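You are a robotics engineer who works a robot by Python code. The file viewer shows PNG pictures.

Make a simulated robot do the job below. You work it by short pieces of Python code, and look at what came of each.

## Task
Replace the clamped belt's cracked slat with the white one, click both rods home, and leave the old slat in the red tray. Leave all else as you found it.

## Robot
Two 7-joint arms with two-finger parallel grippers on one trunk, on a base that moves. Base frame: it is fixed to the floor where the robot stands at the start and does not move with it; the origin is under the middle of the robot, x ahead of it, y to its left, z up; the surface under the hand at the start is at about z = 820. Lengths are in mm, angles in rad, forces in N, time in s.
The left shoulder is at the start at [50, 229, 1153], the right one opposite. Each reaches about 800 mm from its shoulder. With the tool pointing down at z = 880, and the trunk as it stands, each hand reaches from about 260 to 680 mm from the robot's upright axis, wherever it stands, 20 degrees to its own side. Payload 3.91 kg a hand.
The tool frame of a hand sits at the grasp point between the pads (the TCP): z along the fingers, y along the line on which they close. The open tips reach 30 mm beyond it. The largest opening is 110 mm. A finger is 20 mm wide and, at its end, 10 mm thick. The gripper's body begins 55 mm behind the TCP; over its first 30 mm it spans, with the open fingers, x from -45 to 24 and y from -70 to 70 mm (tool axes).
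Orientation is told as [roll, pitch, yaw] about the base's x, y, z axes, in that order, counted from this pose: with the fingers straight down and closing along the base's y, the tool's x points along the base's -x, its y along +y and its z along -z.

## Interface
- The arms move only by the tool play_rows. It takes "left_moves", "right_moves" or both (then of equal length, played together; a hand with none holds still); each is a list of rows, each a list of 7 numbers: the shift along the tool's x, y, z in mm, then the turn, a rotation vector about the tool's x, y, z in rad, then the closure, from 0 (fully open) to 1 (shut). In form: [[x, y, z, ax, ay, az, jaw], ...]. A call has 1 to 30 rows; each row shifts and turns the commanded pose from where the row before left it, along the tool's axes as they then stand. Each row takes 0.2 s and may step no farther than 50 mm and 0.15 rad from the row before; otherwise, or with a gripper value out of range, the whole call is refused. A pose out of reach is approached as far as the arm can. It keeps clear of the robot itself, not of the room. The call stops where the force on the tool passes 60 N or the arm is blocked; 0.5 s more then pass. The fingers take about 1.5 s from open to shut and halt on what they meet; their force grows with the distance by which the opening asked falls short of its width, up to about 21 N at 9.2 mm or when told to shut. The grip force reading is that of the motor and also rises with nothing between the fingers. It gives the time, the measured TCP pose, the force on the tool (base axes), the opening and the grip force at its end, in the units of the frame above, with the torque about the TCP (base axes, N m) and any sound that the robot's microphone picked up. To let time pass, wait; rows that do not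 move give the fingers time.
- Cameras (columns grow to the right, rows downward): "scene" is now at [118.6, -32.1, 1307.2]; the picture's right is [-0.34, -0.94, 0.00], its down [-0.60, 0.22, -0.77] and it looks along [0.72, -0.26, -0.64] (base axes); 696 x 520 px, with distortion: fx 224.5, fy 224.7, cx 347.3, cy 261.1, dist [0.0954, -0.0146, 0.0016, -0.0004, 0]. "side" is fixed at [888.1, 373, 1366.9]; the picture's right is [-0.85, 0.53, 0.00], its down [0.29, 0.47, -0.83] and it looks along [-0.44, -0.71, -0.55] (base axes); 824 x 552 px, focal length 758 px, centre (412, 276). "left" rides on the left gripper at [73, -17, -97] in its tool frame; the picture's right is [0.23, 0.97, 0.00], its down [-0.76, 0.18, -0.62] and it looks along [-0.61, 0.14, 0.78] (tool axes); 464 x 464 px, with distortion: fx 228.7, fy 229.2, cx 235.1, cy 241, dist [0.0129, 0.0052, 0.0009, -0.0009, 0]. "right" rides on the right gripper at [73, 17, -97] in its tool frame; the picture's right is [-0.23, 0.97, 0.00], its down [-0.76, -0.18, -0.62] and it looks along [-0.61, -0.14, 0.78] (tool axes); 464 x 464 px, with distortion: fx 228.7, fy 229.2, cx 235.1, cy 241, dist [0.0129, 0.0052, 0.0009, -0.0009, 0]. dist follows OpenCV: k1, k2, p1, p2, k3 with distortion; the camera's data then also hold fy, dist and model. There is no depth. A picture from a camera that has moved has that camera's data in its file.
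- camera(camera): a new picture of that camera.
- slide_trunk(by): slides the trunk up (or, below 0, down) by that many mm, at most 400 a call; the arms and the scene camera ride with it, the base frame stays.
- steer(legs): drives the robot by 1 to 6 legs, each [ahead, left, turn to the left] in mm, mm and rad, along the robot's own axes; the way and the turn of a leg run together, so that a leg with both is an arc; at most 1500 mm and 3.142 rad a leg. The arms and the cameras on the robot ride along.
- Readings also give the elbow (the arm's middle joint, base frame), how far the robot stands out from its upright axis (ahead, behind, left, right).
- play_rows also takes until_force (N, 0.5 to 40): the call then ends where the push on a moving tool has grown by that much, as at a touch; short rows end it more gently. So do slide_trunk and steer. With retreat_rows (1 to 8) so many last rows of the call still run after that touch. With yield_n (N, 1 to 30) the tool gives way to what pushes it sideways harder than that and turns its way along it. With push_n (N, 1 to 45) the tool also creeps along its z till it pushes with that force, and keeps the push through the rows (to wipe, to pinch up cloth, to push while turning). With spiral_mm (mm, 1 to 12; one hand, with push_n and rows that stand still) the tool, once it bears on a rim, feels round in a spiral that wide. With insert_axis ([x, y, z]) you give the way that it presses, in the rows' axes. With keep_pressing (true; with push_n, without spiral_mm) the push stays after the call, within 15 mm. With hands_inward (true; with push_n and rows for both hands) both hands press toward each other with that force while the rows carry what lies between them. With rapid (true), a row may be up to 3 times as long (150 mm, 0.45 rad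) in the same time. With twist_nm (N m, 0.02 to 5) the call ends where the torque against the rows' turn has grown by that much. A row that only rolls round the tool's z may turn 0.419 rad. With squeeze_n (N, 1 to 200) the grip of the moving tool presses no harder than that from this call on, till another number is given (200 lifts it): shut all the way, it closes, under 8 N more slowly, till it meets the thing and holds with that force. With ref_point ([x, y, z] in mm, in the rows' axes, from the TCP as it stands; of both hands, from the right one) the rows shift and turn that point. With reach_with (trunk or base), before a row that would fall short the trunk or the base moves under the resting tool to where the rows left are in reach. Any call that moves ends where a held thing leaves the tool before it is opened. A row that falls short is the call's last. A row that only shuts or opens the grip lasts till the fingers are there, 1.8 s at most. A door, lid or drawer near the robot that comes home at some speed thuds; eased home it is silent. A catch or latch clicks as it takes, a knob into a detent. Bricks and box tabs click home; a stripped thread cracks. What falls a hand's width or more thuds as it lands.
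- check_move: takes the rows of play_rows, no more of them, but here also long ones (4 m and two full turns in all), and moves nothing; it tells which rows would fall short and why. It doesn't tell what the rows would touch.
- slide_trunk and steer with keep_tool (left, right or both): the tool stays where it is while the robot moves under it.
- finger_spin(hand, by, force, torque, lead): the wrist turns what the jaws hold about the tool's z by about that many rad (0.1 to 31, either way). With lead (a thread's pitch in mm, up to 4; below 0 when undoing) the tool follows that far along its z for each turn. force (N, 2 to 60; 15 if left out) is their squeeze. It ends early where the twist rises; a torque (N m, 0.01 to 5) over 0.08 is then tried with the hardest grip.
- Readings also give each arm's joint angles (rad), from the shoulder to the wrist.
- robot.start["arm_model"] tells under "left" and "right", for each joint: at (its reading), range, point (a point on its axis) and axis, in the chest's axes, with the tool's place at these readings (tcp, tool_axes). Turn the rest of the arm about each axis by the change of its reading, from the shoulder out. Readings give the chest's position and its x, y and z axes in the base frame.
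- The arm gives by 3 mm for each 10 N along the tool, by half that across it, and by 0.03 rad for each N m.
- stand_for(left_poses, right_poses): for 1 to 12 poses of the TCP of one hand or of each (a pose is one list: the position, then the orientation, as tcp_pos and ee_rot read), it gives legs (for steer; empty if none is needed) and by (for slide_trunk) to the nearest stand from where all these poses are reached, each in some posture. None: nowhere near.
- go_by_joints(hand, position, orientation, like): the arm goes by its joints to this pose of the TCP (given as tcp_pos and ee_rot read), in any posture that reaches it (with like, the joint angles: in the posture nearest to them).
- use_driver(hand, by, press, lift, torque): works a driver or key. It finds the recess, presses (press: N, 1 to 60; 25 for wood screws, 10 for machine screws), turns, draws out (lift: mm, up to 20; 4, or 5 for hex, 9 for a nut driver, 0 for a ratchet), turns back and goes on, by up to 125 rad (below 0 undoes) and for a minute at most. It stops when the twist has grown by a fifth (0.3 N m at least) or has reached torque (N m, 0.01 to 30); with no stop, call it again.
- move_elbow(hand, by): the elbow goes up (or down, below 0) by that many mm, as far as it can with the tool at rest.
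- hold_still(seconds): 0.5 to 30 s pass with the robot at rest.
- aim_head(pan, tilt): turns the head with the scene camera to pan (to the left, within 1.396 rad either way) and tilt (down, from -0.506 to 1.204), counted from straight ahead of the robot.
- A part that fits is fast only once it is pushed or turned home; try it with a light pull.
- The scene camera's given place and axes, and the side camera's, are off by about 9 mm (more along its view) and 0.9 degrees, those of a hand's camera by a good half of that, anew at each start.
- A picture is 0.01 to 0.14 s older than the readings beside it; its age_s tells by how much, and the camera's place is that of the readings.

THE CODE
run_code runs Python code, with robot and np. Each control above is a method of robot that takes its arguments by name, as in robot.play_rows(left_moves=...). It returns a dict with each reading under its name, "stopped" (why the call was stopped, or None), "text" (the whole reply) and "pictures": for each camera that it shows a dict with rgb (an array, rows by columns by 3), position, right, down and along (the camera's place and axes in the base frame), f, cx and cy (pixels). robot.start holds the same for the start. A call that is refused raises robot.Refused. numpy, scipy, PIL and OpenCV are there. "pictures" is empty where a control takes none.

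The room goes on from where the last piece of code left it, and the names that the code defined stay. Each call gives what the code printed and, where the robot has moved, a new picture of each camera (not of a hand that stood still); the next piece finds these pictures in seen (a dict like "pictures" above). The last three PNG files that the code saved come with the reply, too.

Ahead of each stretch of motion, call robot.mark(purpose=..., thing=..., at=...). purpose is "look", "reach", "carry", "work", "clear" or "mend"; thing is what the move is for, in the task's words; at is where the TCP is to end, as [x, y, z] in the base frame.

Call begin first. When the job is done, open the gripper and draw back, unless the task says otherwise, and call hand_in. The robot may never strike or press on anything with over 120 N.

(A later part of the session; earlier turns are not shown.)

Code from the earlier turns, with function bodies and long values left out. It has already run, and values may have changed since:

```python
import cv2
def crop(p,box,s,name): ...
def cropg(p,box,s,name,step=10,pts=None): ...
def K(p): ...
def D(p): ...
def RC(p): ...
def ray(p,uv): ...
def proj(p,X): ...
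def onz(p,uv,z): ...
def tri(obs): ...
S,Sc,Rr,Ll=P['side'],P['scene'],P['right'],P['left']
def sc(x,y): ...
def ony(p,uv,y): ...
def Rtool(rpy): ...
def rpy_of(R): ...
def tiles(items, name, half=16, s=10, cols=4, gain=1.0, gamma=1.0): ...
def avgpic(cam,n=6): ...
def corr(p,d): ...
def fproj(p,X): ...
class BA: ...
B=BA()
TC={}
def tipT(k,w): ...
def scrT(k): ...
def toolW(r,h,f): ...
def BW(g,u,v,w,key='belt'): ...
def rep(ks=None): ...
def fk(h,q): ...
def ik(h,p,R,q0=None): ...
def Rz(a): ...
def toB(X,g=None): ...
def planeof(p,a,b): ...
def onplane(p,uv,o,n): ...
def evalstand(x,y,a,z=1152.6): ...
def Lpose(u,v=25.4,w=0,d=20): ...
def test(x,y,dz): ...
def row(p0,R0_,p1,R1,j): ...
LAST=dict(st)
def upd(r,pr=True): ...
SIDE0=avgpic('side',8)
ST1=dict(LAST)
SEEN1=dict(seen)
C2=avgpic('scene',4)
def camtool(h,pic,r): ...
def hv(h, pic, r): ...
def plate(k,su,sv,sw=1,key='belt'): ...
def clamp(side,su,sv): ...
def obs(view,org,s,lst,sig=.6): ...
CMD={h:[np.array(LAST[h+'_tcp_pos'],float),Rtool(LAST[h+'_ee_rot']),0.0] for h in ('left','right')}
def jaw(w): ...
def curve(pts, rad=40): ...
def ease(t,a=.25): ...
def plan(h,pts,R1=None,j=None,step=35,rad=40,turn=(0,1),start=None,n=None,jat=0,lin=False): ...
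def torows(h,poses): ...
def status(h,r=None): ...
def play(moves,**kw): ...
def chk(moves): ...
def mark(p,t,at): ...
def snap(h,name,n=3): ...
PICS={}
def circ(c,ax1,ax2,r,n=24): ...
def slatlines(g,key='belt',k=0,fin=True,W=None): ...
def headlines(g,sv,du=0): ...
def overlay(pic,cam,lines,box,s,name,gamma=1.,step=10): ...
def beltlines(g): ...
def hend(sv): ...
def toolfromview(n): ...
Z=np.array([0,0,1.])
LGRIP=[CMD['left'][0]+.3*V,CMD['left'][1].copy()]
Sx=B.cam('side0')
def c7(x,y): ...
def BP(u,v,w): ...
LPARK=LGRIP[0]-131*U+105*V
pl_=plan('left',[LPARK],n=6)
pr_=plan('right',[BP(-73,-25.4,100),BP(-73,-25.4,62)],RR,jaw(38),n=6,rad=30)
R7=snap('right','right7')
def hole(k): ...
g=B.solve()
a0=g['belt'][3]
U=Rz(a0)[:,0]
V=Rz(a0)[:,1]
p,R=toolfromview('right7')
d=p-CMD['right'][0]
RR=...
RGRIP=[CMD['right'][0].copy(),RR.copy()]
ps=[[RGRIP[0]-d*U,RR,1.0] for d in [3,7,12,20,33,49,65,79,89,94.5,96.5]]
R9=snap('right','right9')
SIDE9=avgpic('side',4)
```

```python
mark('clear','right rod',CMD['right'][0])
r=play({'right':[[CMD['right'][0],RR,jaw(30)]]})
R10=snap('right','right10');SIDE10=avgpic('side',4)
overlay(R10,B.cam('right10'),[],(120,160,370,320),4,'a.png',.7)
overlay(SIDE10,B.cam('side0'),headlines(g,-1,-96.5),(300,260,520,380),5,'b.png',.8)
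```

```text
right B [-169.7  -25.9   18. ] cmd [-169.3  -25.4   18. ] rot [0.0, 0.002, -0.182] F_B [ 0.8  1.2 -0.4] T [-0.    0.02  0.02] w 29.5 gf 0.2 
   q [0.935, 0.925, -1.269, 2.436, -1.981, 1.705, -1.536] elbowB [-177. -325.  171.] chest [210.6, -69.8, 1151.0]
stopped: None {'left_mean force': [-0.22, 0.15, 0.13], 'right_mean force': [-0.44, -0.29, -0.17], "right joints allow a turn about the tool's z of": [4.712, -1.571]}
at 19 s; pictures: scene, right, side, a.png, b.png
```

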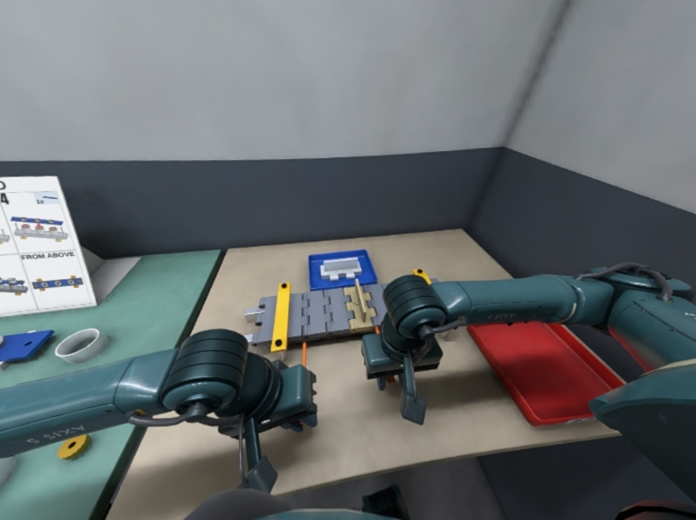

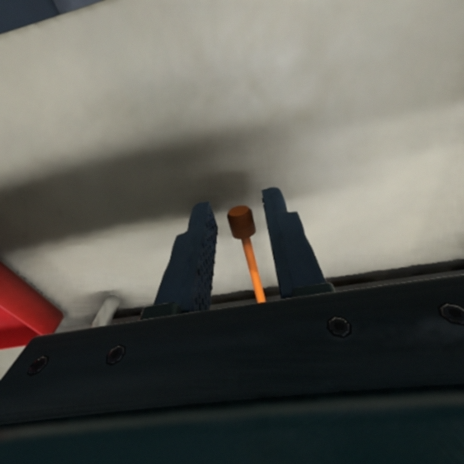

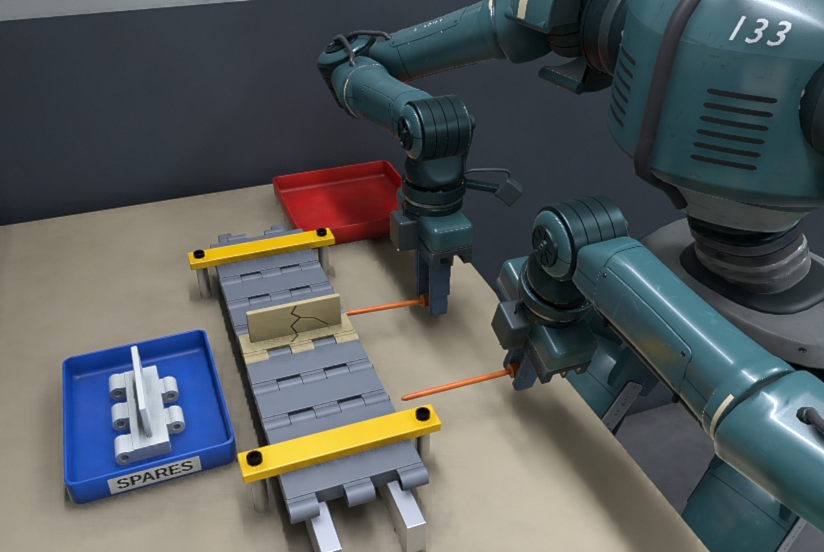

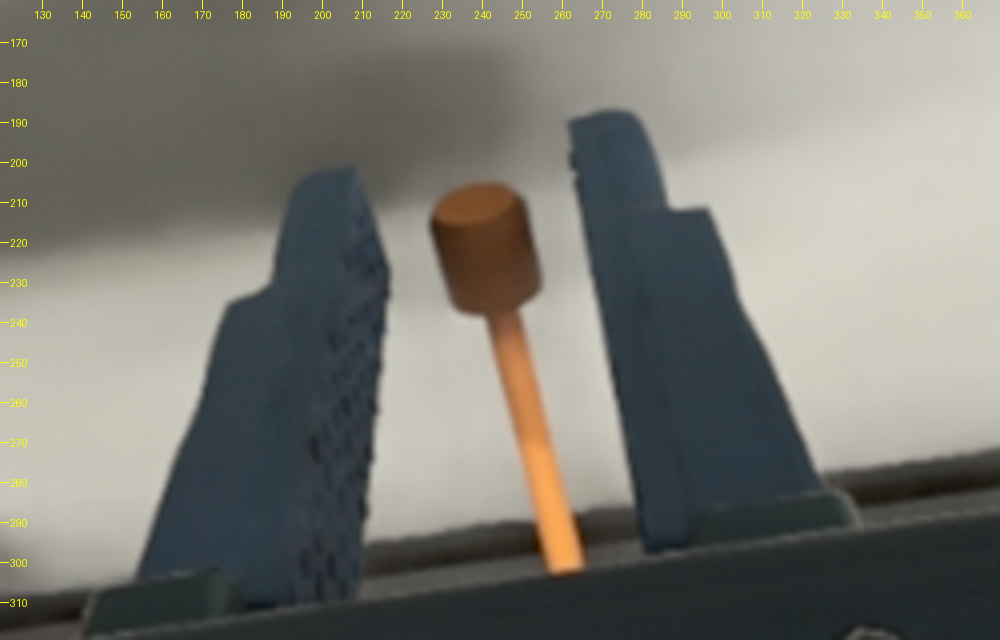

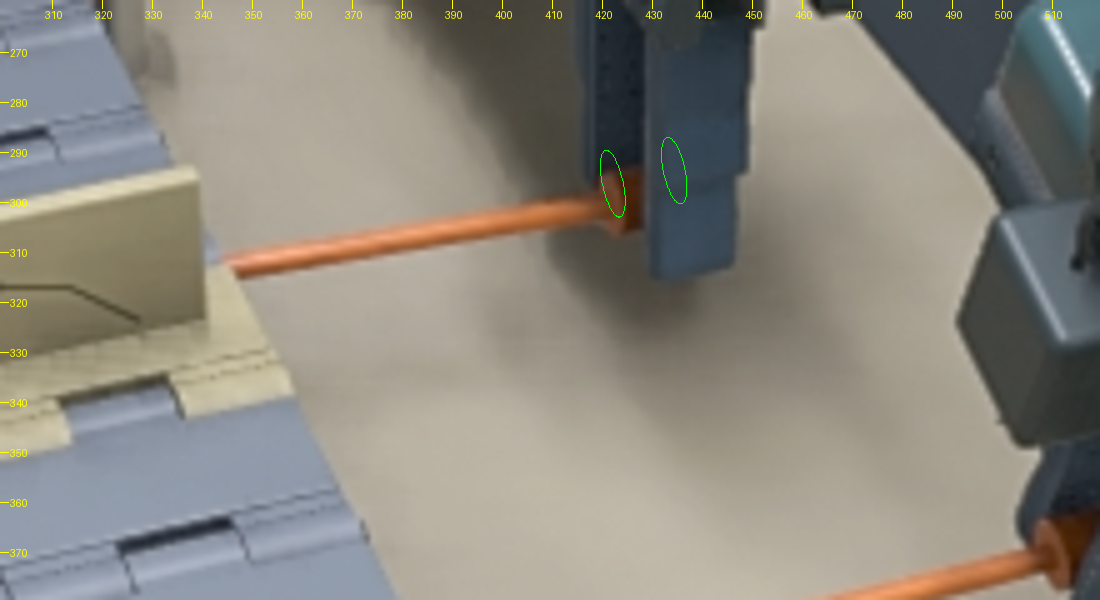

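```python
tgt=BP(-0.8,0,45)
ps=plan('right',[BP(-160,-25.4,62),BP(-95,0,75),BP(-25,0,70),tgt],RR,jaw(30),step=38,rad=25)
ps.append([tgt,RR,1.0])
chk({'right':ps})
mark('reach','cracked slat',tgt);r=play({'right':ps})
R11=snap('right','right11');SIDE11=avgpic('side',4)
overlay(R11,B.cam('right11'),beltlines(g),(80,40,400,320),4,'a.png',.7)
overlay(SIDE11,B.cam('side0'),headlines(g,-1,-96.5)+slatlines(g),(230,260,450,380),5,'b.png',.8)
```

```text
every row is in reach
right B [ 1.   0.6 45.2] cmd [-0.8 -0.  45. ] rot [0.0, 0.004, -0.182] F_B [ 0.1  1.  -0.7] T [ 0.03 -0.   -0.07] w 5.7 gf 20.9 
   q [1.19, 0.742, -1.262, 1.824, -1.827, 1.682, -1.936] elbowB [-125. -275.  207.] chest [210.7, -69.7, 1151.4]
stopped: None {"right joints allow a turn about the tool's z of": [5.061, -1.047]}
at 22 s; pictures: scene, right, side, a.png, b.png
```

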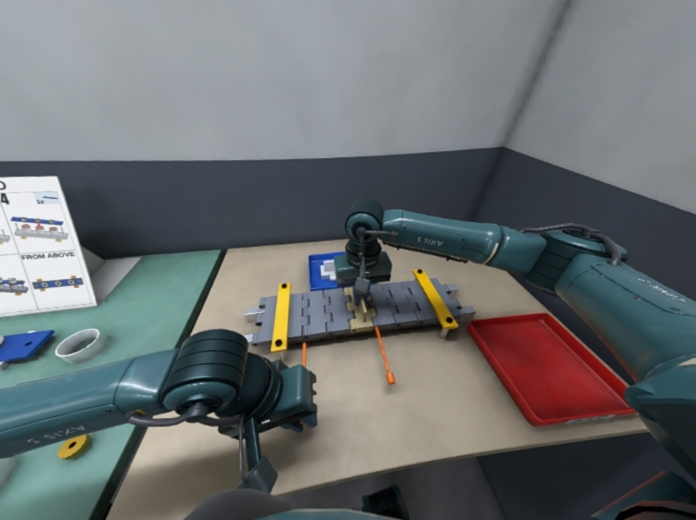

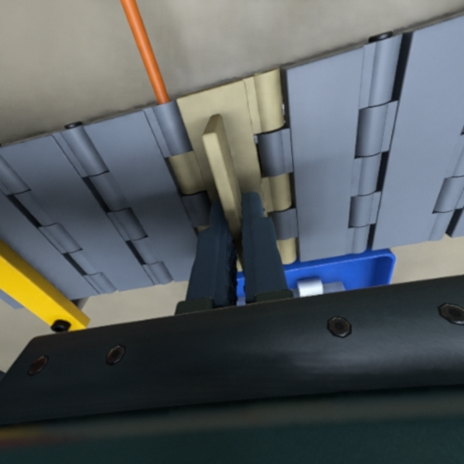

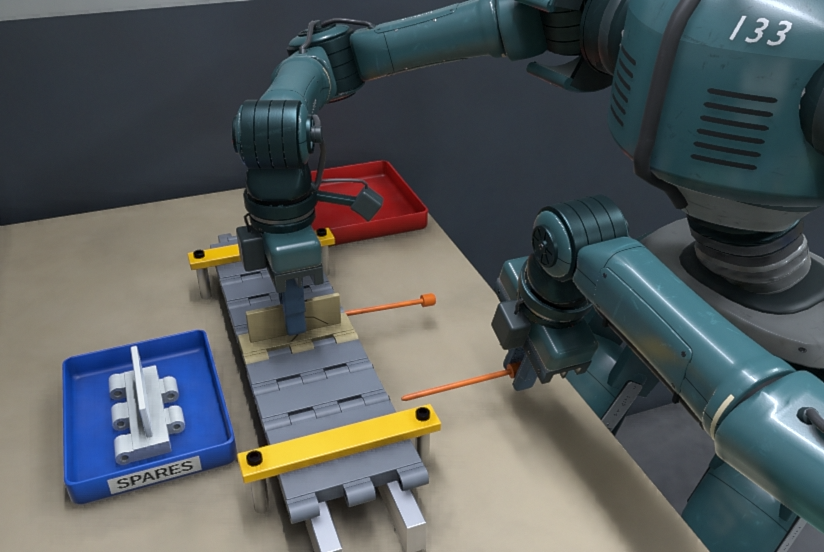

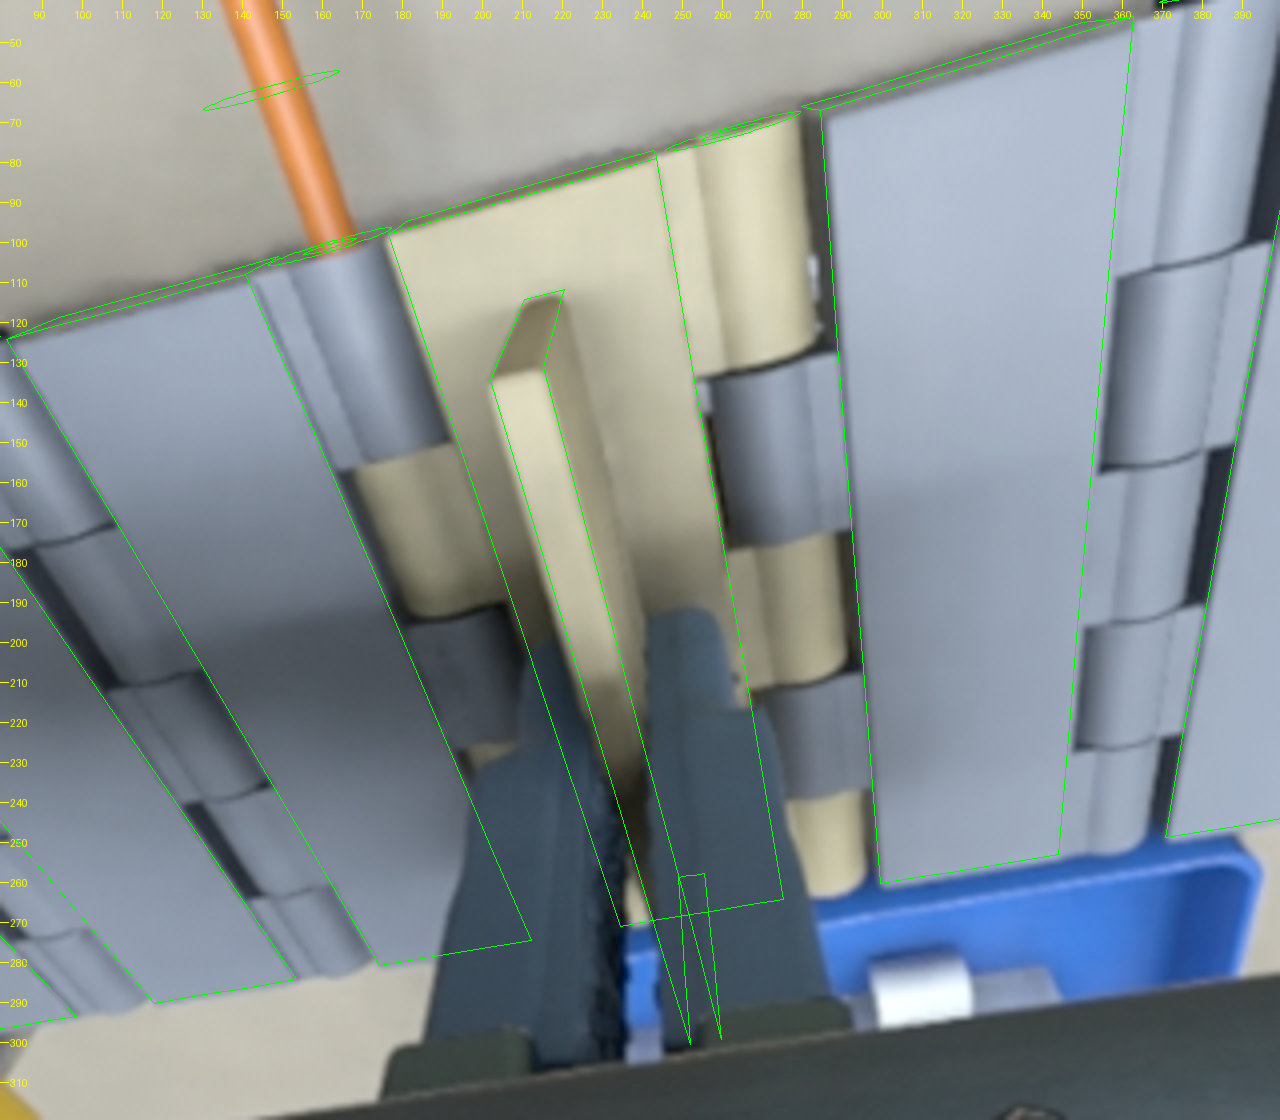

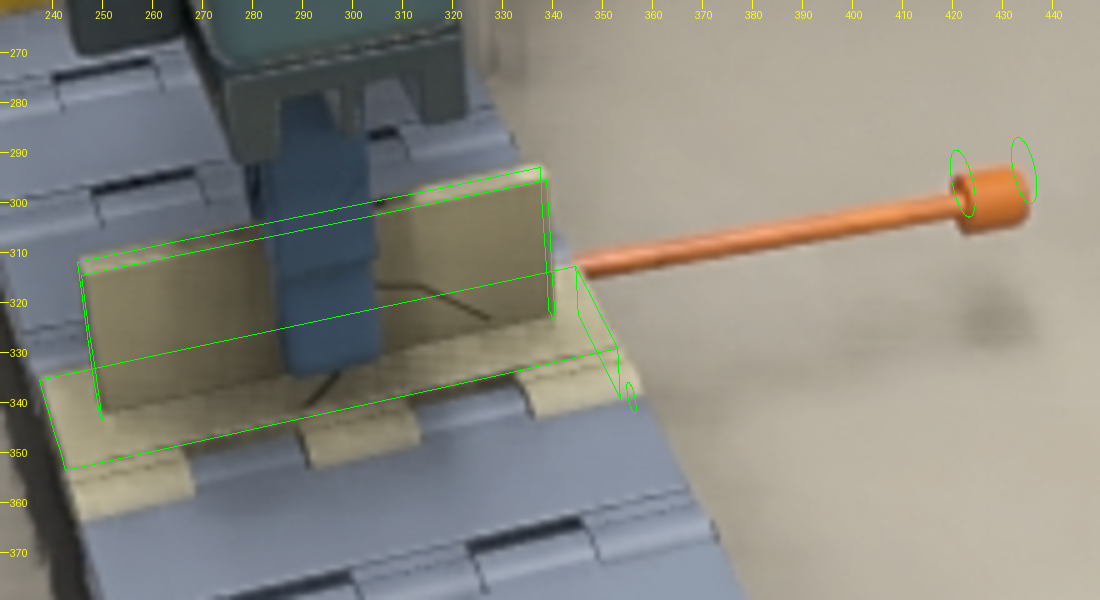

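```python
SGRIP=[CMD['right'][0].copy(),RR.copy()]
tgt=SGRIP[0]+.4*U+22*Z
mark('carry','cracked slat',tgt)
r=play({'right':[[SGRIP[0]+.4*U+w*Z,RR,1.] for w in (4,9,14,18,22)]},until_force=10)
R12=snap('right','right12')
def simpath(h,poses):
    q=np.array(LAST[h+'_joint angles']);c=np.array(LAST['chest position']);out=[]
    for p,R,_ in poses:
        for it in range(12):
            pp,RR_,ps_,ax=fk(h,q);J=np.r_[np.cross(ax,pp-ps_).T,300*ax.T]
            e=np.r_[p-c-pp,300*cv2.Rodrigues(R@RR_.T)[0].ravel()];q=q+.5*np.linalg.pinv(J)@e
        out.append((q.copy(),toB(fk(h,q)[2][3]+c)))
    return out
C12=avgpic('scene',3);B.view('scene12','scene',C12,(.6,.001));Cx=B.cam('scene2')
for a,b in [((275,180),(547,313)),((386,161),(633,400)),((427,211),(536,423))]:
    X,e=tri([(Sx,a),(Cx,b)]);print('tray',toB(X),e)
print(toB(onz(Cx,(468,322),848)),[toB(onz(B.cam('right2'),uv,848)) for uv in [(130,186),(40,10),(0,218)]])
for tg in [(-143,-290),(-140,-280)]:
    ps=plan('right',[BP(0,0,110),BP(-60,-190,110),BP(tg[0],tg[1],95),BP(tg[0],tg[1],25)],RR,1.,step=45)
    for q,e in simpath('right',ps)[-6:]: print(q.round(2),e.round(0))
chk({'right':ps})
```

```text
right B [-3.   0.6 67.9] cmd [-0.4 -0.  67. ] rot [0.0, 0.002, -0.18] F_B [-0.3  0.1 -0.6] T [-0.   -0.05 -0.03] w 5.8 gf 21.3 
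   q [1.227, 0.742, -1.241, 1.84, -1.791, 1.724, -1.922] elbowB [-121. -273.  216.] chest [210.7, -69.8, 1151.4]
stopped: None {"right joints allow a turn about the tool's z of": [4.887, -1.047]}
tray [ -65.698 -428.448  -16.719] [2.0, 2.0]
tray [-242.105 -405.603   -3.746] [0.8, 0.8]
tray [-250.182 -239.777  -14.794] [3.0, 3.0]
[ -67.968 -238.456  -12.976] [array([ -64.986, -238.36 ,  -12.976]), array([-186.801, -230.844,  -12.976]), array([ -62.984, -392.084,  -12.976])]
[ 1.13  1.59 -1.12  2.21 -1.56  1.57 -2.34] [-311. -425.  294.]
[ 1.11  1.76 -1.16  2.25 -1.53  1.48 -2.45] [-358. -431.  316.]
[ 1.08  1.9  -1.25  2.27 -1.55  1.36 -2.56] [-394. -430.  334.]
[ 1.04  1.89 -1.34  2.26 -1.62  1.26 -2.56] [-392. -430.  335.]
[ 1.01  1.87 -1.38  2.25 -1.67  1.2  -2.54] [-385. -431.  332.]
[ 1.01  1.86 -1.4   2.24 -1.68  1.18 -2.54] [-382. -431.  331.]
[ 1.15  1.5  -1.11  2.18 -1.57  1.62 -2.29] [-286. -418.  283.]
[ 1.12  1.68 -1.14  2.24 -1.55  1.52 -2.39] [-336. -430.  305.]
[ 1.09  1.85 -1.21  2.28 -1.54  1.41 -2.5 ] [-381. -431.  328.]
[ 1.04  1.87 -1.31  2.28 -1.62  1.28 -2.52] [-385. -431.  332.]
[ 1.01  1.84 -1.37  2.26 -1.68  1.22 -2.5 ] [-377. -431.  328.]
[ 1.    1.83 -1.38  2.25 -1.7   1.2  -2.5 ] [-374. -431.  327.]
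every row is in reach
at 24 s; pictures: scene, right, side
```

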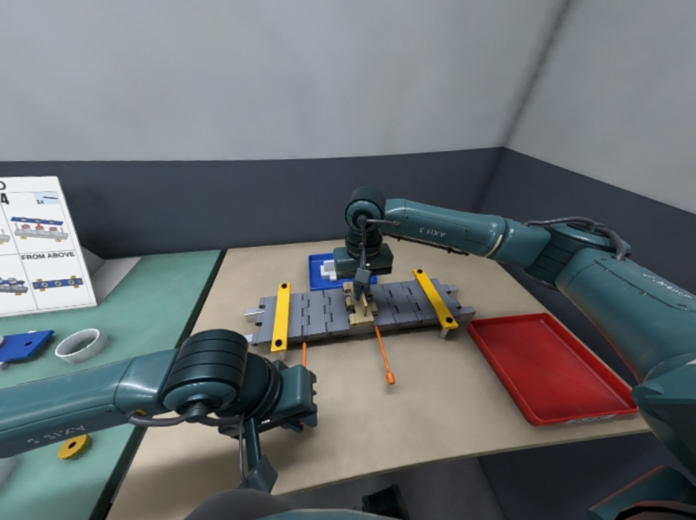

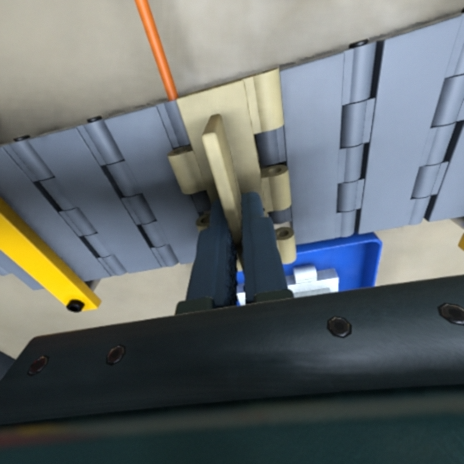

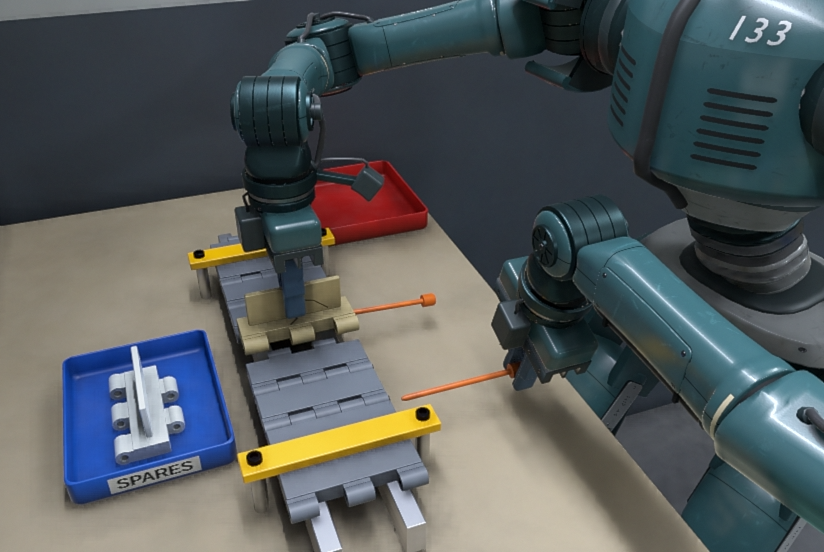

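```python
B.view('right1','right',hv('right',SEEN1['right'],ST1),(.5,.001))
def edgepts(pic,a,b,n=6,w=5):
    im=cv2.GaussianBlur(pic['rgb'].astype(np.float32).mean(2),(0,0),1.2);out=[]
    for t in np.linspace(.1,.9,n):
        x,y=(np.array(a)*(1-t)+np.array(b)*t).round().astype(int);gx=np.abs(np.gradient(im[y,x-w-1:x+w+2]))[1:-1];i=gx.argmax();out.append((x-w+i,y))
    return out
for v,pic,a,b in [('right0',Rr,(138,0),(171,153)),('right1',SEEN1['right'],(93,0),(168,172)),('scene0',Sc,(427,338),(519,519)),('scene2',C2,(478,457),(508,519))]:
    c=B.cam(v);print(v,toB(c['position']).round(0),[toB(onz(c,uv,0))[:2].round(0).tolist() for uv in edgepts(pic,a,b)])
o,n=planeof(Sx,(0,21),(245,0))
print([toB(onplane(Cx,uv,o,n)) for uv in [(503,147),(600,182),(690,216)]])
print(tri([(B.cam('scene0'),(473,131)),(Cx,(503,147))]))
for p in [CMD['right'][0]]: print(toB(R12['position']-RR@TC['right']['position']),toB(R11['position']-RR@TC['right']['position']))
overlay(C2,Cx,[],(400,120,696,520),3,'a.png',.5,20)
overlay(SEEN1['right'],Cx,[],(0,0,300,260),3,'b.png',.6,20)
```

```text
right0 [-379. -165.  285.] [[-504.0, -498.0], [-439.0, -497.0], [-370.0, -498.0], [-289.0, -497.0], [-201.0, -498.0], [-98.0, -501.0]]
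right1 [-356.  -83.  197.] [[-550.0, -498.0], [-481.0, -499.0], [-405.0, -499.0], [-315.0, -497.0], [-215.0, -497.0], [-96.0, -499.0]]
scene0 [-554.  112.  433.] [[35.0, -496.0], [-119.0, -497.0], [-245.0, -498.0], [-350.0, -498.0], [-438.0, -498.0], [-515.0, -502.0]]
scene2 [-335.   82.  432.] [[-191.0, -500.0], [-220.0, -498.0], [-247.0, -499.0], [-273.0, -497.0], [-298.0, -498.0], [-321.0, -496.0]]
[array([ 332.139, -482.736,  240.411]), array([  52.744, -482.333,  241.354]), array([ -91.742, -459.66 ,  247.054])]
(array([ 929.046, -826.304, 1091.893]), [2.3, 2.3])
[-2.28   0.3   67.224] [-0.154 -0.725 46.024]
at 24 s; pictures: a.png, b.png
```

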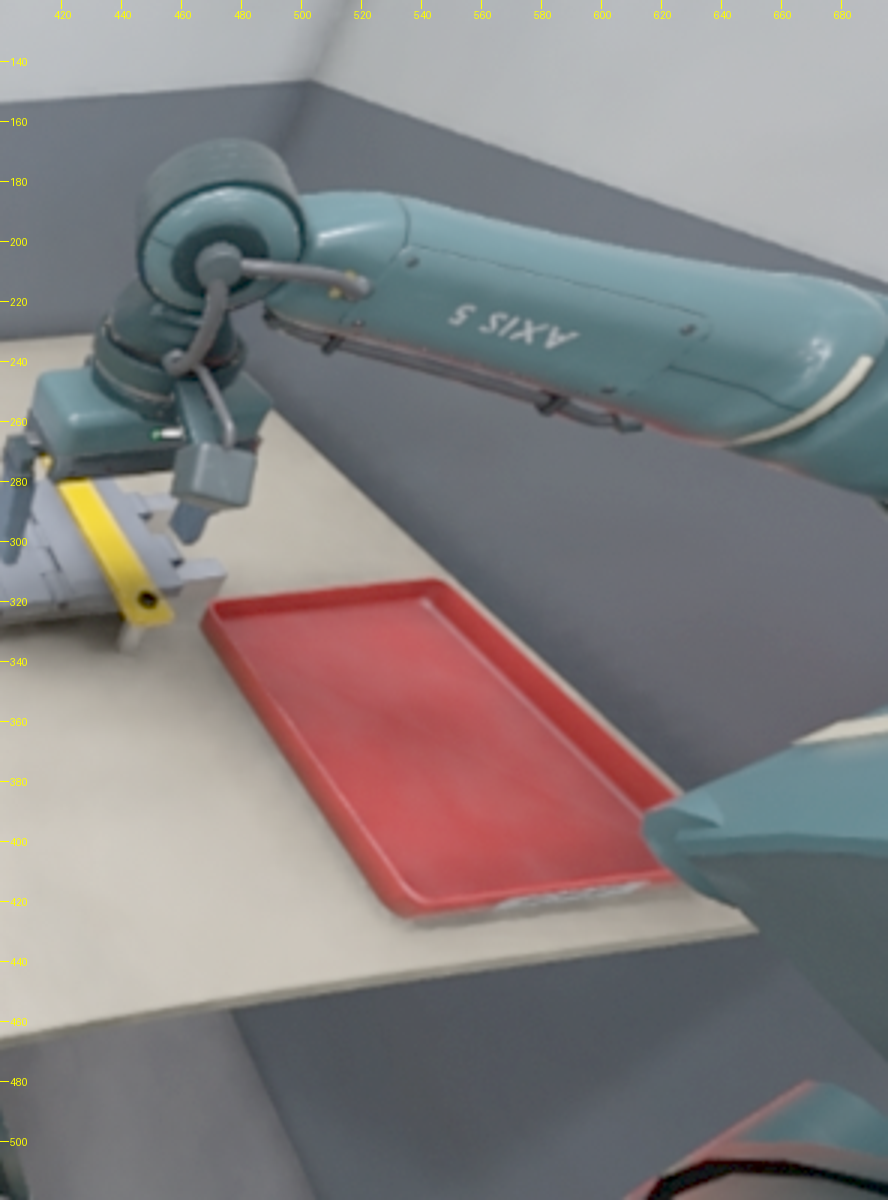

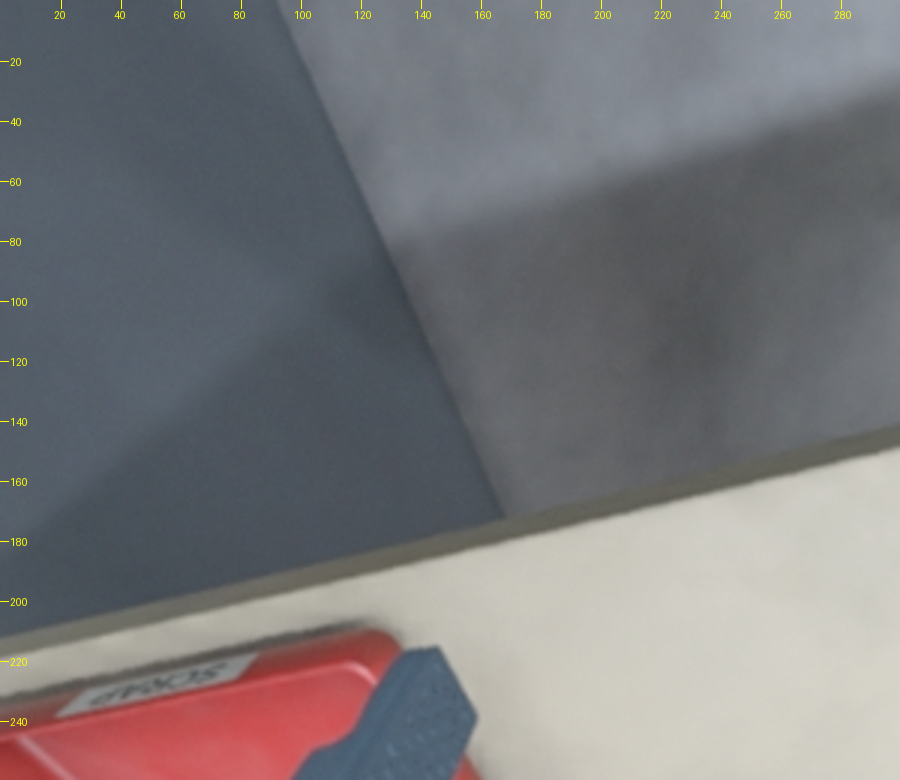

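```python
def simpath(h,poses,q=None):
    q=np.array(LAST[h+'_joint angles'] if q is None else q);c=np.array(LAST['chest position']);out=[]
    for p,R,_ in poses:
        for it in range(12):
            pp,RR_,ps_,ax=fk(h,q);J=np.r_[np.cross(ax,pp-ps_).T,300*ax.T]
            e=np.r_[p-c-pp,300*cv2.Rodrigues(R@RR_.T)[0].ravel()];q=q+.5*np.linalg.pinv(J)@e
        out.append((q.copy(),toB(fk(h,q)[2][3]+c)))
    return out
seq=['right6','right7','right8','right9','right11','right12']
for a,b in zip(seq,seq[1:]):
    ps=plan('right',[PICS[b][2][0]],PICS[b][2][1],start=PICS[a][2],step=20)
    q,e=simpath('right',ps,PICS[a][1]['right_joint angles'])[-1];print(q.round(2),e.round(0),PICS[b][1]['right_joint angles'],toB(PICS[b][1]['right_elbow']).round(0))
for yaw,tg in [(0,(-140,-285)),(-.8,(-140,-310)),(-1.56,(-112,-310))]:
    ps=plan('right',[BP(0,0,95),BP(-100,-120,90),BP(tg[0],tg[1]+70,80),BP(tg[0],tg[1],55),BP(tg[0],tg[1],15)],Rtool([0,0,a0+yaw]),1.,step=45,turn=(.1,.8))
    print(yaw)
    for (q,e),p in list(zip(simpath('right',ps),ps))[-8:]: print(toB(p[0]).round(0),q.round(2),e.round(0))
for j3 in (-.6,-.8,-1.0,-1.2):
    q,e,mg=ik('right',BP(-140,-285,55)-LAST['chest position'],RR,np.array([.7,1.3,j3,2.2,-1.7,1.6,-2.4]));print(q.round(2),toB(fk('right',q)[2][3]+LAST['chest position']).round(0))
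```

```text
[ 1.1   0.88 -1.17  2.15 -1.8   1.75 -1.77] [-151. -311.  202.] [1.098, 0.88, -1.166, 2.145, -1.806, 1.752, -1.768] [-151. -313.  201.]
[ 1.02  0.88 -1.22  2.11 -1.91  1.67 -1.8 ] [-159. -312.  186.] [1.018, 0.881, -1.222, 2.115, -1.913, 1.665, -1.805] [-163. -311.  186.]
[ 0.94  0.93 -1.27  2.44 -1.98  1.71 -1.53] [-175. -324.  176.] [0.935, 0.925, -1.269, 2.436, -1.981, 1.705, -1.536] [-177. -325.  171.]
[ 1.14  0.73 -1.19  1.83 -1.86  1.72 -1.94] [-126. -270.  195.] [1.19, 0.742, -1.262, 1.824, -1.827, 1.682, -1.936] [-125. -275.  207.]
[ 1.23  0.74 -1.24  1.84 -1.79  1.72 -1.92] [-120. -273.  215.] [1.227, 0.742, -1.241, 1.84, -1.791, 1.724, -1.922] [-121. -273.  216.]
0
[ -84. -102.   91.] [ 1.16  1.18 -1.15  2.25 -1.66  1.7  -1.92] [-205. -374.  245.]
[-106. -137.   88.] [ 1.13  1.35 -1.14  2.33 -1.64  1.63 -2.  ] [-248. -402.  262.]
[-123. -175.   84.] [ 1.09  1.54 -1.15  2.38 -1.63  1.54 -2.12] [-296. -421.  284.]
[-136. -215.   78.] [ 1.06  1.71 -1.19  2.38 -1.61  1.44 -2.27] [-342. -430.  309.]
[-140. -255.   66.] [ 1.03  1.83 -1.25  2.33 -1.62  1.33 -2.42] [-373. -431.  327.]
[-140. -280.   42.] [ 0.99  1.86 -1.32  2.27 -1.65  1.24 -2.51] [-380. -431.  332.]
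[-140. -285.   22.] [ 0.97  1.84 -1.37  2.24 -1.69  1.18 -2.51] [-375. -431.  330.]
[-140. -285.   15.] [ 0.96  1.83 -1.38  2.23 -1.71  1.16 -2.51] [-372. -431.  328.]
-0.8
[ -89. -109.   90.] [ 1.15  1.21 -1.14  2.27 -1.66  1.69 -1.61] [-214. -380.  247.]
[-109. -149.   88.] [ 1.1   1.4  -1.13  2.34 -1.64  1.61 -1.58] [-261. -408.  267.]
[-124. -191.   84.] [ 1.07  1.59 -1.14  2.37 -1.61  1.51 -1.59] [-311. -425.  292.]
[-136. -233.   79.] [ 1.04  1.77 -1.18  2.36 -1.6   1.41 -1.63] [-357. -431.  318.]
[-140. -276.   67.] [ 1.02  1.88 -1.25  2.29 -1.59  1.31 -1.71] [-386. -430.  335.]
[-140. -304.   44.] [ 0.99  1.9  -1.33  2.22 -1.61  1.21 -1.81] [-392. -429.  340.]
[-140. -310.   22.] [ 0.96  1.88 -1.38  2.19 -1.66  1.15 -1.81] [-386. -430.  337.]
[-140. -310.   15.] [ 0.95  1.87 -1.4   2.18 -1.67  1.13 -1.81] [-383. -430.  336.]
-1.56
[-111. -243.   77.] [ 1.03  1.71 -1.17  2.26 -1.6   1.43 -0.96] [-342. -430.  310.]
[-112. -266.   71.] [ 1.02  1.77 -1.19  2.22 -1.59  1.38 -0.92] [-356. -431.  319.]
[-112. -287.   62.] [ 1.01  1.8  -1.23  2.18 -1.59  1.33 -1.  ] [-366. -431.  325.]
[-112. -302.   48.] [ 0.99  1.82 -1.27  2.14 -1.6   1.27 -1.04] [-369. -431.  327.]
[-112. -308.   34.] [ 0.97  1.81 -1.3   2.12 -1.62  1.23 -1.06] [-367. -431.  326.]
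[-112. -310.   24.] [ 0.95  1.8  -1.32  2.1  -1.64  1.2  -1.06] [-364. -431.  324.]
[-112. -310.   17.] [ 0.95  1.79 -1.34  2.1  -1.65  1.18 -1.06] [-362. -431.  323.]
[-112. -310.   15.] [ 0.94  1.79 -1.34  2.1  -1.65  1.17 -1.06] [-361. -431.  323.]
[ 0.38  2.01 -0.84  2.27 -1.49  1.   -2.55] [-360. -410.  407.]
[ 0.62  1.94 -1.    2.27 -1.55  1.12 -2.54] [-374. -422.  375.]
[ 0.78  1.91 -1.11  2.27 -1.58  1.18 -2.54] [-380. -426.  358.]
[ 0.84  1.9  -1.16  2.27 -1.59  1.21 -2.54] [-382. -427.  352.]
at 24 s; pictures: none, as the robot has not moved
```

```python
def swivel(h,q,dz):
    q=np.array(q,float);p,R,ps_,_=fk(h,q);z0=ps_[3][2]
    for it in range(600):
        pp,RR_,ps_,ax=fk(h,q);J=np.r_[np.cross(ax,pp-ps_).T,300*ax.T];n=np.linalg.svd(J)[2][-1]
        if abs(ps_[3][2]-z0)>=abs(dz): break
        s=np.sign((fk(h,q+1e-3*n)[2][3][2]-ps_[3][2])*dz)
        q=q+.01*s*n+np.linalg.pinv(J)@np.r_[p-pp,300*cv2.Rodrigues(R@RR_.T)[0].ravel()]
    return q
ps=plan('right',[BP(-5,-10,80),BP(-115,-105,75),BP(-150,-200,68),BP(-140,-288,62),BP(-140,-288,25)],RR,1.,step=30)
for k in (0,5,7):
  for dz in (-50,-80):
    q=simpath('right',ps[:k])[-1][0] if k else LAST['right_joint angles']
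    q=swivel('right',q,dz);out=simpath('right',ps[k:],q)
    print(k,toB(ps[k-1][0]).round(0),dz,q.round(2),'min v',min(e[1] for _,e in out).round(0),'max j6',max(x[5] for x,_ in out).round(2),'end',out[-1][0].round(2),out[-1][1].round(0))
```

```text
0 [-140. -288.   25.] -50 [ 1.01  0.66 -0.96  1.84 -1.94  1.91 -1.98] min v -427.0 max j6 1.93 end [ 0.55  1.9  -1.03  2.24 -1.62  1.04 -2.52] [-361. -423.  368.]
0 [-140. -288.   25.] -80 [ 0.9   0.58 -0.79  1.84 -2.06  2.02 -2.04] min v -423.0 max j6 2.06 end [ 0.23  1.99 -0.81  2.24 -1.56  0.89 -2.51] [-340. -409.  403.]
5 [-58. -56.  78.] -50 [ 0.92  0.89 -0.88  2.13 -1.83  1.9  -1.91] min v -427.0 max j6 1.87 end [ 0.57  1.9  -1.05  2.24 -1.63  1.05 -2.52] [-362. -424.  366.]
5 [-58. -56.  78.] -80 [ 0.8   0.82 -0.72  2.13 -1.91  2.01 -1.94] min v -423.0 max j6 1.99 end [ 0.32  1.96 -0.87  2.24 -1.58  0.94 -2.51] [-348. -414.  392.]
7 [-101.  -95.   75.] -50 [ 0.79  1.08 -0.78  2.31 -1.78  1.84 -1.9 ] min v -427.0 max j6 1.76 end [ 0.52  1.91 -1.01  2.24 -1.62  1.03 -2.52] [-360. -422.  370.]
7 [-101.  -95.   75.] -80 [ 0.65  1.   -0.61  2.31 -1.84  1.95 -1.93] min v -423.0 max j6 1.87 end [ 0.3   1.96 -0.86  2.24 -1.58  0.93 -2.51] [-346. -413.  394.]
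at 24 s; pictures: none, as the robot has not moved
```

```python
Rsp=Rtool([0,0,g['spare'][3]]);psp=g['spare'][:3]+45*Z
for sh in ([0,30,0],[-8,32,0]):
    sh=np.array(sh,float);print(sh)
    chk({'right':[[BP(0,0,100)-sh,RR,1],[BP(-140,-290,90)-sh,RR,1],[BP(-140,-290,12)-sh,RR,1],[BP(-140,-290,90)-sh,RR,1],[psp+70*Z-sh,Rsp,1],[psp-sh,Rsp,1],[psp+70*Z-sh,Rsp,1],[BP(0,0,80)-sh,RR,1],[BP(-170,-25,80)-sh,RR,1],[BP(-170,-25,12)-sh,RR,1]]})
    x,y=np.array(LAST['chest position'][:2])+sh[:2]
    far=[BP(-60,-250,120),RR,1]
    chk({'left':[[LPARK,LGRIP[1],1],[LGRIP[0]-131*U-sh,LGRIP[1],1],[LGRIP[0]+8*U-sh,LGRIP[1],1],[LGRIP[0]+8*U-sh-15*V,LGRIP[1],1]],'right':[far]*4})
```

```text
[ 0. 30.  0.]
every row is in reach
every row is in reach
[-8. 32.  0.]
every row is in reach
every row is in reach
at 24 s; pictures: scene, side
```

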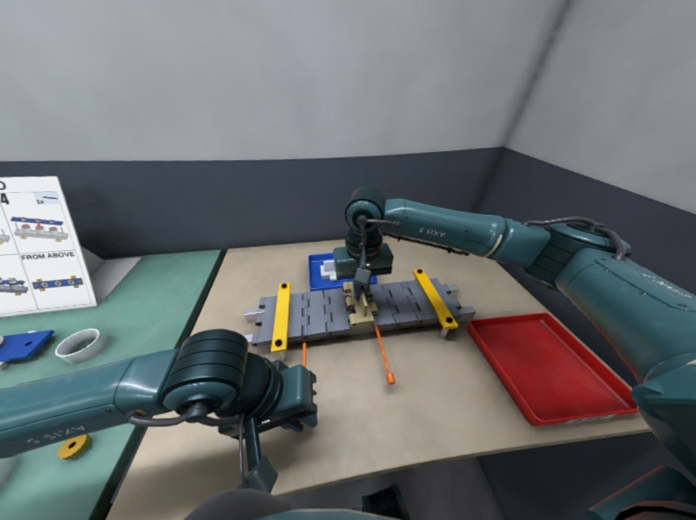

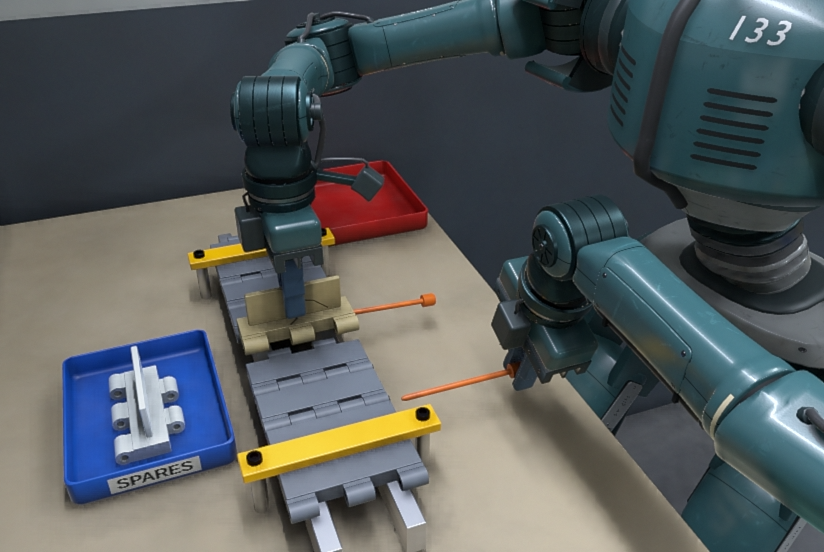

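```python
mark('carry','cracked slat',BP(-145,-298,12))
r=play({'right':plan('right',[BP(0,0,95),BP(-60,-80,100)],RR,1.,step=35,rad=25)})
r=upd(robot.steer(legs=[[0,30,0]],keep_tool='both'));status('left');status('right')
```

```text
right B [-60.4 -80.1  99.4] cmd [-60. -80. 100.] rot [0.0, 0.002, -0.18] F_B [-0.4 -0.3 -1.3] T [ 0.01 -0.04 -0.02] w 5.8 gf 21.0 
   q [1.204, 1.068, -1.15, 2.157, -1.665, 1.745, -1.916] elbowB [-180. -348.  237.] chest [210.6, -69.8, 1151.4]
stopped: None {"right joints allow a turn about the tool's z of": [4.887, -1.047]}
clock: 26.3
left_tcp_pos: [482.4, -75.5, 877.0]
left_ee_rot: [-0.348, 0.002, -0.183]
left_ft_force: [-0.2, -0.3, -0.7]
left_wrist_torque: [0.0, 0.01, -0.01]
left_grip_width: 13.8
left_grip_force: 20.6
left_joint angles: [1.162, 0.38, -1.55, 2.155, -1.957, 1.319, -1.576]
left_elbow: [529.0, 285.3, 1032.4]
right_tcp_pos: [583.5, -318.0, 959.5]
right_ee_rot: [0.0, 0.004, -0.18]
right_ft_force: [0.1, 0.5, -1.6]
right_wrist_torque: [0.0, -0.02, -0.02]
right_grip_width: 5.8
right_grip_force: 20.9
right_joint angles: [1.187, 1.155, -1.134, 2.142, -1.655, 1.723, -2.016]
right_elbow: [393.4, -545.4, 1105.2]
trunk travel left (down, up): [-372.0, 131.0]
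robot x, y, heading: [208.2, -42.1, -0.001]
stands out: [422.0, 295.0, 379.0, 573.0]
chest position: [210.2, -41.2, 1151.5]
chest axes: [[1.0, 0.0, -0.0001], [0.0, 1.0, 0.0], [0.0001, 0.0, 1.0]]
head pan, tilt: [-0.346, 0.696]
left B [-205.2  137.6   16. ] cmd [-203.4  137.    16.9] rot [-0.348, 0.002, -0.183] F_B [-0.1 -0.3 -0.7] T [-0.    0.01 -0.01] w 13.8 gf 20.6 
   q [1.162, 0.38, -1.55, 2.155, -1.957, 1.319, -1.576] elbowB [-226.  501.  171.] chest [210.2, -41.2, 1151.5]
right B [-61.1 -82.1  98.5] cmd [-60. -80. 100.] rot [0.0, 0.004, -0.18] F_B [ 0.   0.5 -1.6] T [ 0.   -0.02 -0.02] w 5.8 gf 20.9 
   q [1.187, 1.155, -1.134, 2.142, -1.655, 1.723, -2.016] elbowB [-206. -341.  244.] chest [210.2, -41.2, 1151.5]
at 26 s; pictures: scene, right, side
```

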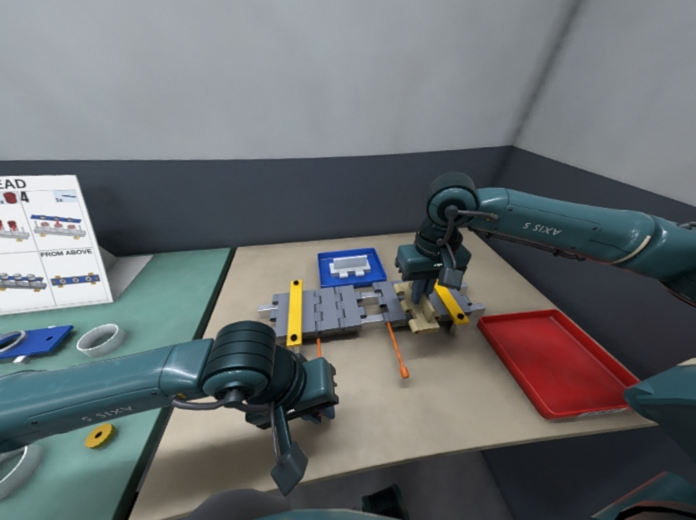

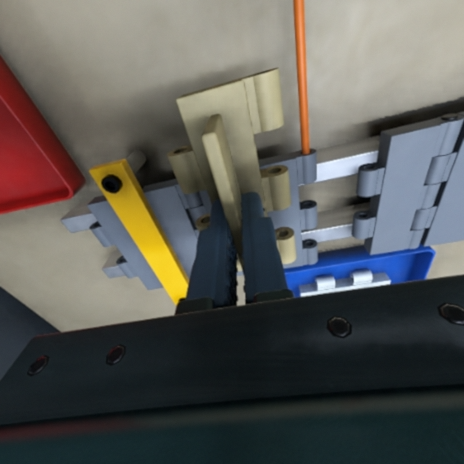

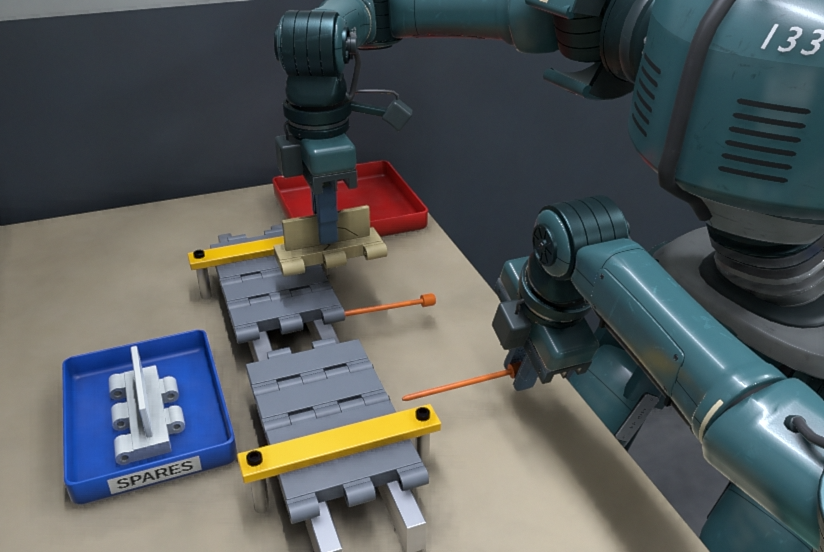

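```python
R13=snap('right','right13');SIDE13=avgpic('side',4);C13=avgpic('scene',3)
CMD['right'][0]=CMD['right'][0]+Rz(a0)@np.array([-.7,-1.2,-.8]);CMD['left'][0]=CMD['left'][0]+Rz(a0)@np.array([-1.,.3,-.5])
tgt=BP(-148,-298,23)
ps=plan('right',[BP(-130,-200,92),BP(-148,-298,80),tgt],RR,1.,step=40,rad=35)
out=simpath('right',ps);print('elbow min v',min(e[1] for _,e in out))
mark('carry','cracked slat',BP(-148,-298,15))
r=play({'right':ps})
if not r['stopped']: r=play({'right':plan('right',[BP(-148,-298,10)],n=5,lin=True)},until_force=3)
```

```text
elbow min v -403.0741840209569
right B [-147.2 -297.7   23.4] cmd [-148. -298.   23.] rot [-0.003, 0.002, -0.18] F_B [ 0.1  0.2 -1.3] T [ 0.02 -0.01  0.  ] w 5.8 gf 21.1 
   q [0.984, 1.909, -1.407, 2.152, -1.63, 1.141, -2.69] elbowB [-400. -404.  341.] chest [209.3, -40.7, 1151.5]
stopped: None {"right joints allow a turn about the tool's z of": [5.585, -0.175]}
right B [-147.  -298.2   14.3] cmd [-147.  -298.2   14.3] rot [-0.001, 0.0, -0.18] F_B [-0.9 -1.2 -0.1] T [-0.03 -0.04  0.02] w 5.8 gf 21.0 
   q [0.972, 1.895, -1.421, 2.145, -1.648, 1.119, -2.679] elbowB [-394. -401.  337.] chest [209.2, -40.6, 1151.4]
stopped: stopped in row 5 (right hand): the force on the tool changed by as much as was asked; the commanded pose now lies on the row's line, as far along as the tool got {"right joints allow a turn about the tool's z of": [5.585, -0.175], 'stopped in row 5 (right hand)': "the force on the tool changed by as much as was asked; the commanded pose now lies on the row's line, as far along as the tool got"}
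at 30 s; pictures: scene, right, side
```

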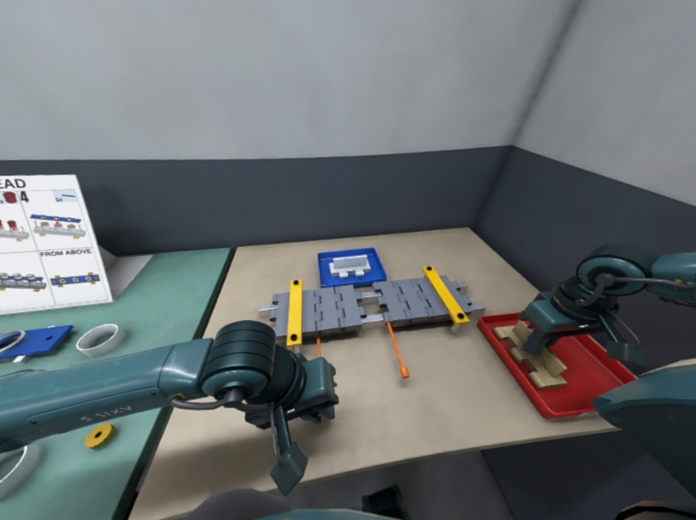

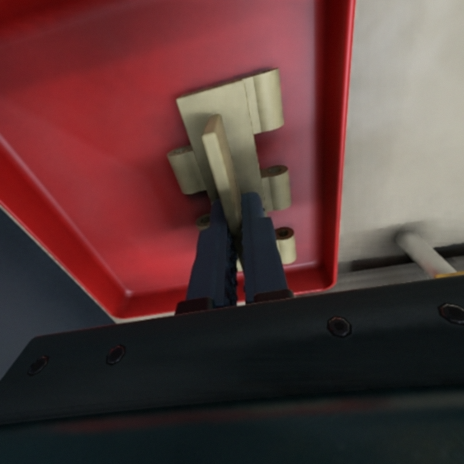

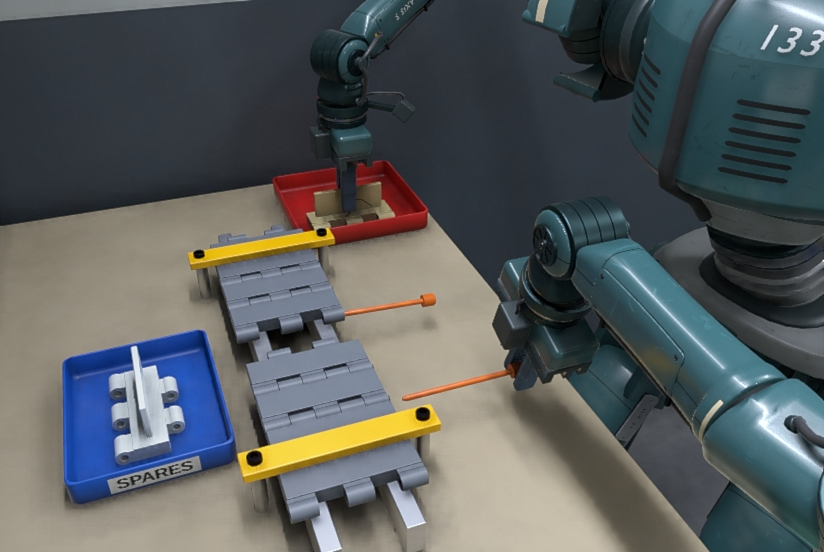

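```python
CMD['right'][0]=BP(-147.5,-298,14.5)
p0=CMD['right'][0]
mark('clear','cracked slat',p0)
r=play({'right':[[p0,RR,jaw(30)]]})
tgt=g['spare'][:3]+85*Z
ps=plan('right',[p0+85*Z,tgt+35*Z-25*U-20*V,tgt],Rsp,jaw(30),step=45,rad=[30,40],turn=(.13,.95))
out=simpath('right',ps);print(len(ps),'elbow min v',min(e[1] for _,e in out),out[-1]);chk({'right':ps})
mark('reach','white slat',tgt)
r=play({'right':ps})
R14=snap('right','right14');SIDE14=avgpic('side',4)
overlay(R14,B.cam('right14'),slatlines(g,'spare')+beltlines(g),(0,40,400,330),3.5,'a.png',1.,20)
overlay(SIDE0,B.cam('side0'),slatlines(g,'spare'),(90,335,210,480),7,'b.png',1.2)
```

```text
right B [-147.  -298.2   14.3] cmd [-147.5 -298.    14.5] rot [-0.001, 0.0, -0.18] F_B [-0.3 -0.4 -0.2] T [-0.01 -0.01  0.01] w 29.5 gf 0.1 
   q [0.972, 1.895, -1.421, 2.145, -1.648, 1.119, -2.679] elbowB [-397. -405.  335.] chest [209.3, -40.6, 1151.5]
stopped: None {'left_mean force': [-0.07, 0.02, 0.05], 'right_mean force': [-0.07, 0.02, 0.05], "right joints allow a turn about the tool's z of": [5.585, -0.175]}
19 elbow min v -402.7099609052431 (array([ 1.322,  0.386, -1.169,  0.903, -1.942,  1.66 , -0.943]), array([ -88.206, -139.317,  225.666]))
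every row is in reach
right B [162.8  26.7  55.4] cmd [163.3  24.5  55.2] rot [0.0, -0.004, -1.739] F_B [ 0.  -1.2  0.7] T [0.02 0.02 0.  ] w 29.5 gf 0.0 
   q [1.328, 0.386, -1.18, 0.911, -1.937, 1.665, -0.937] elbowB [ -88. -138.  226.] chest [210.0, -40.6, 1149.6]
stopped: None {"right joints allow a turn about the tool's z of": [4.014, -2.094]}
at 36 s; pictures: scene, right, side, a.png, b.png
```

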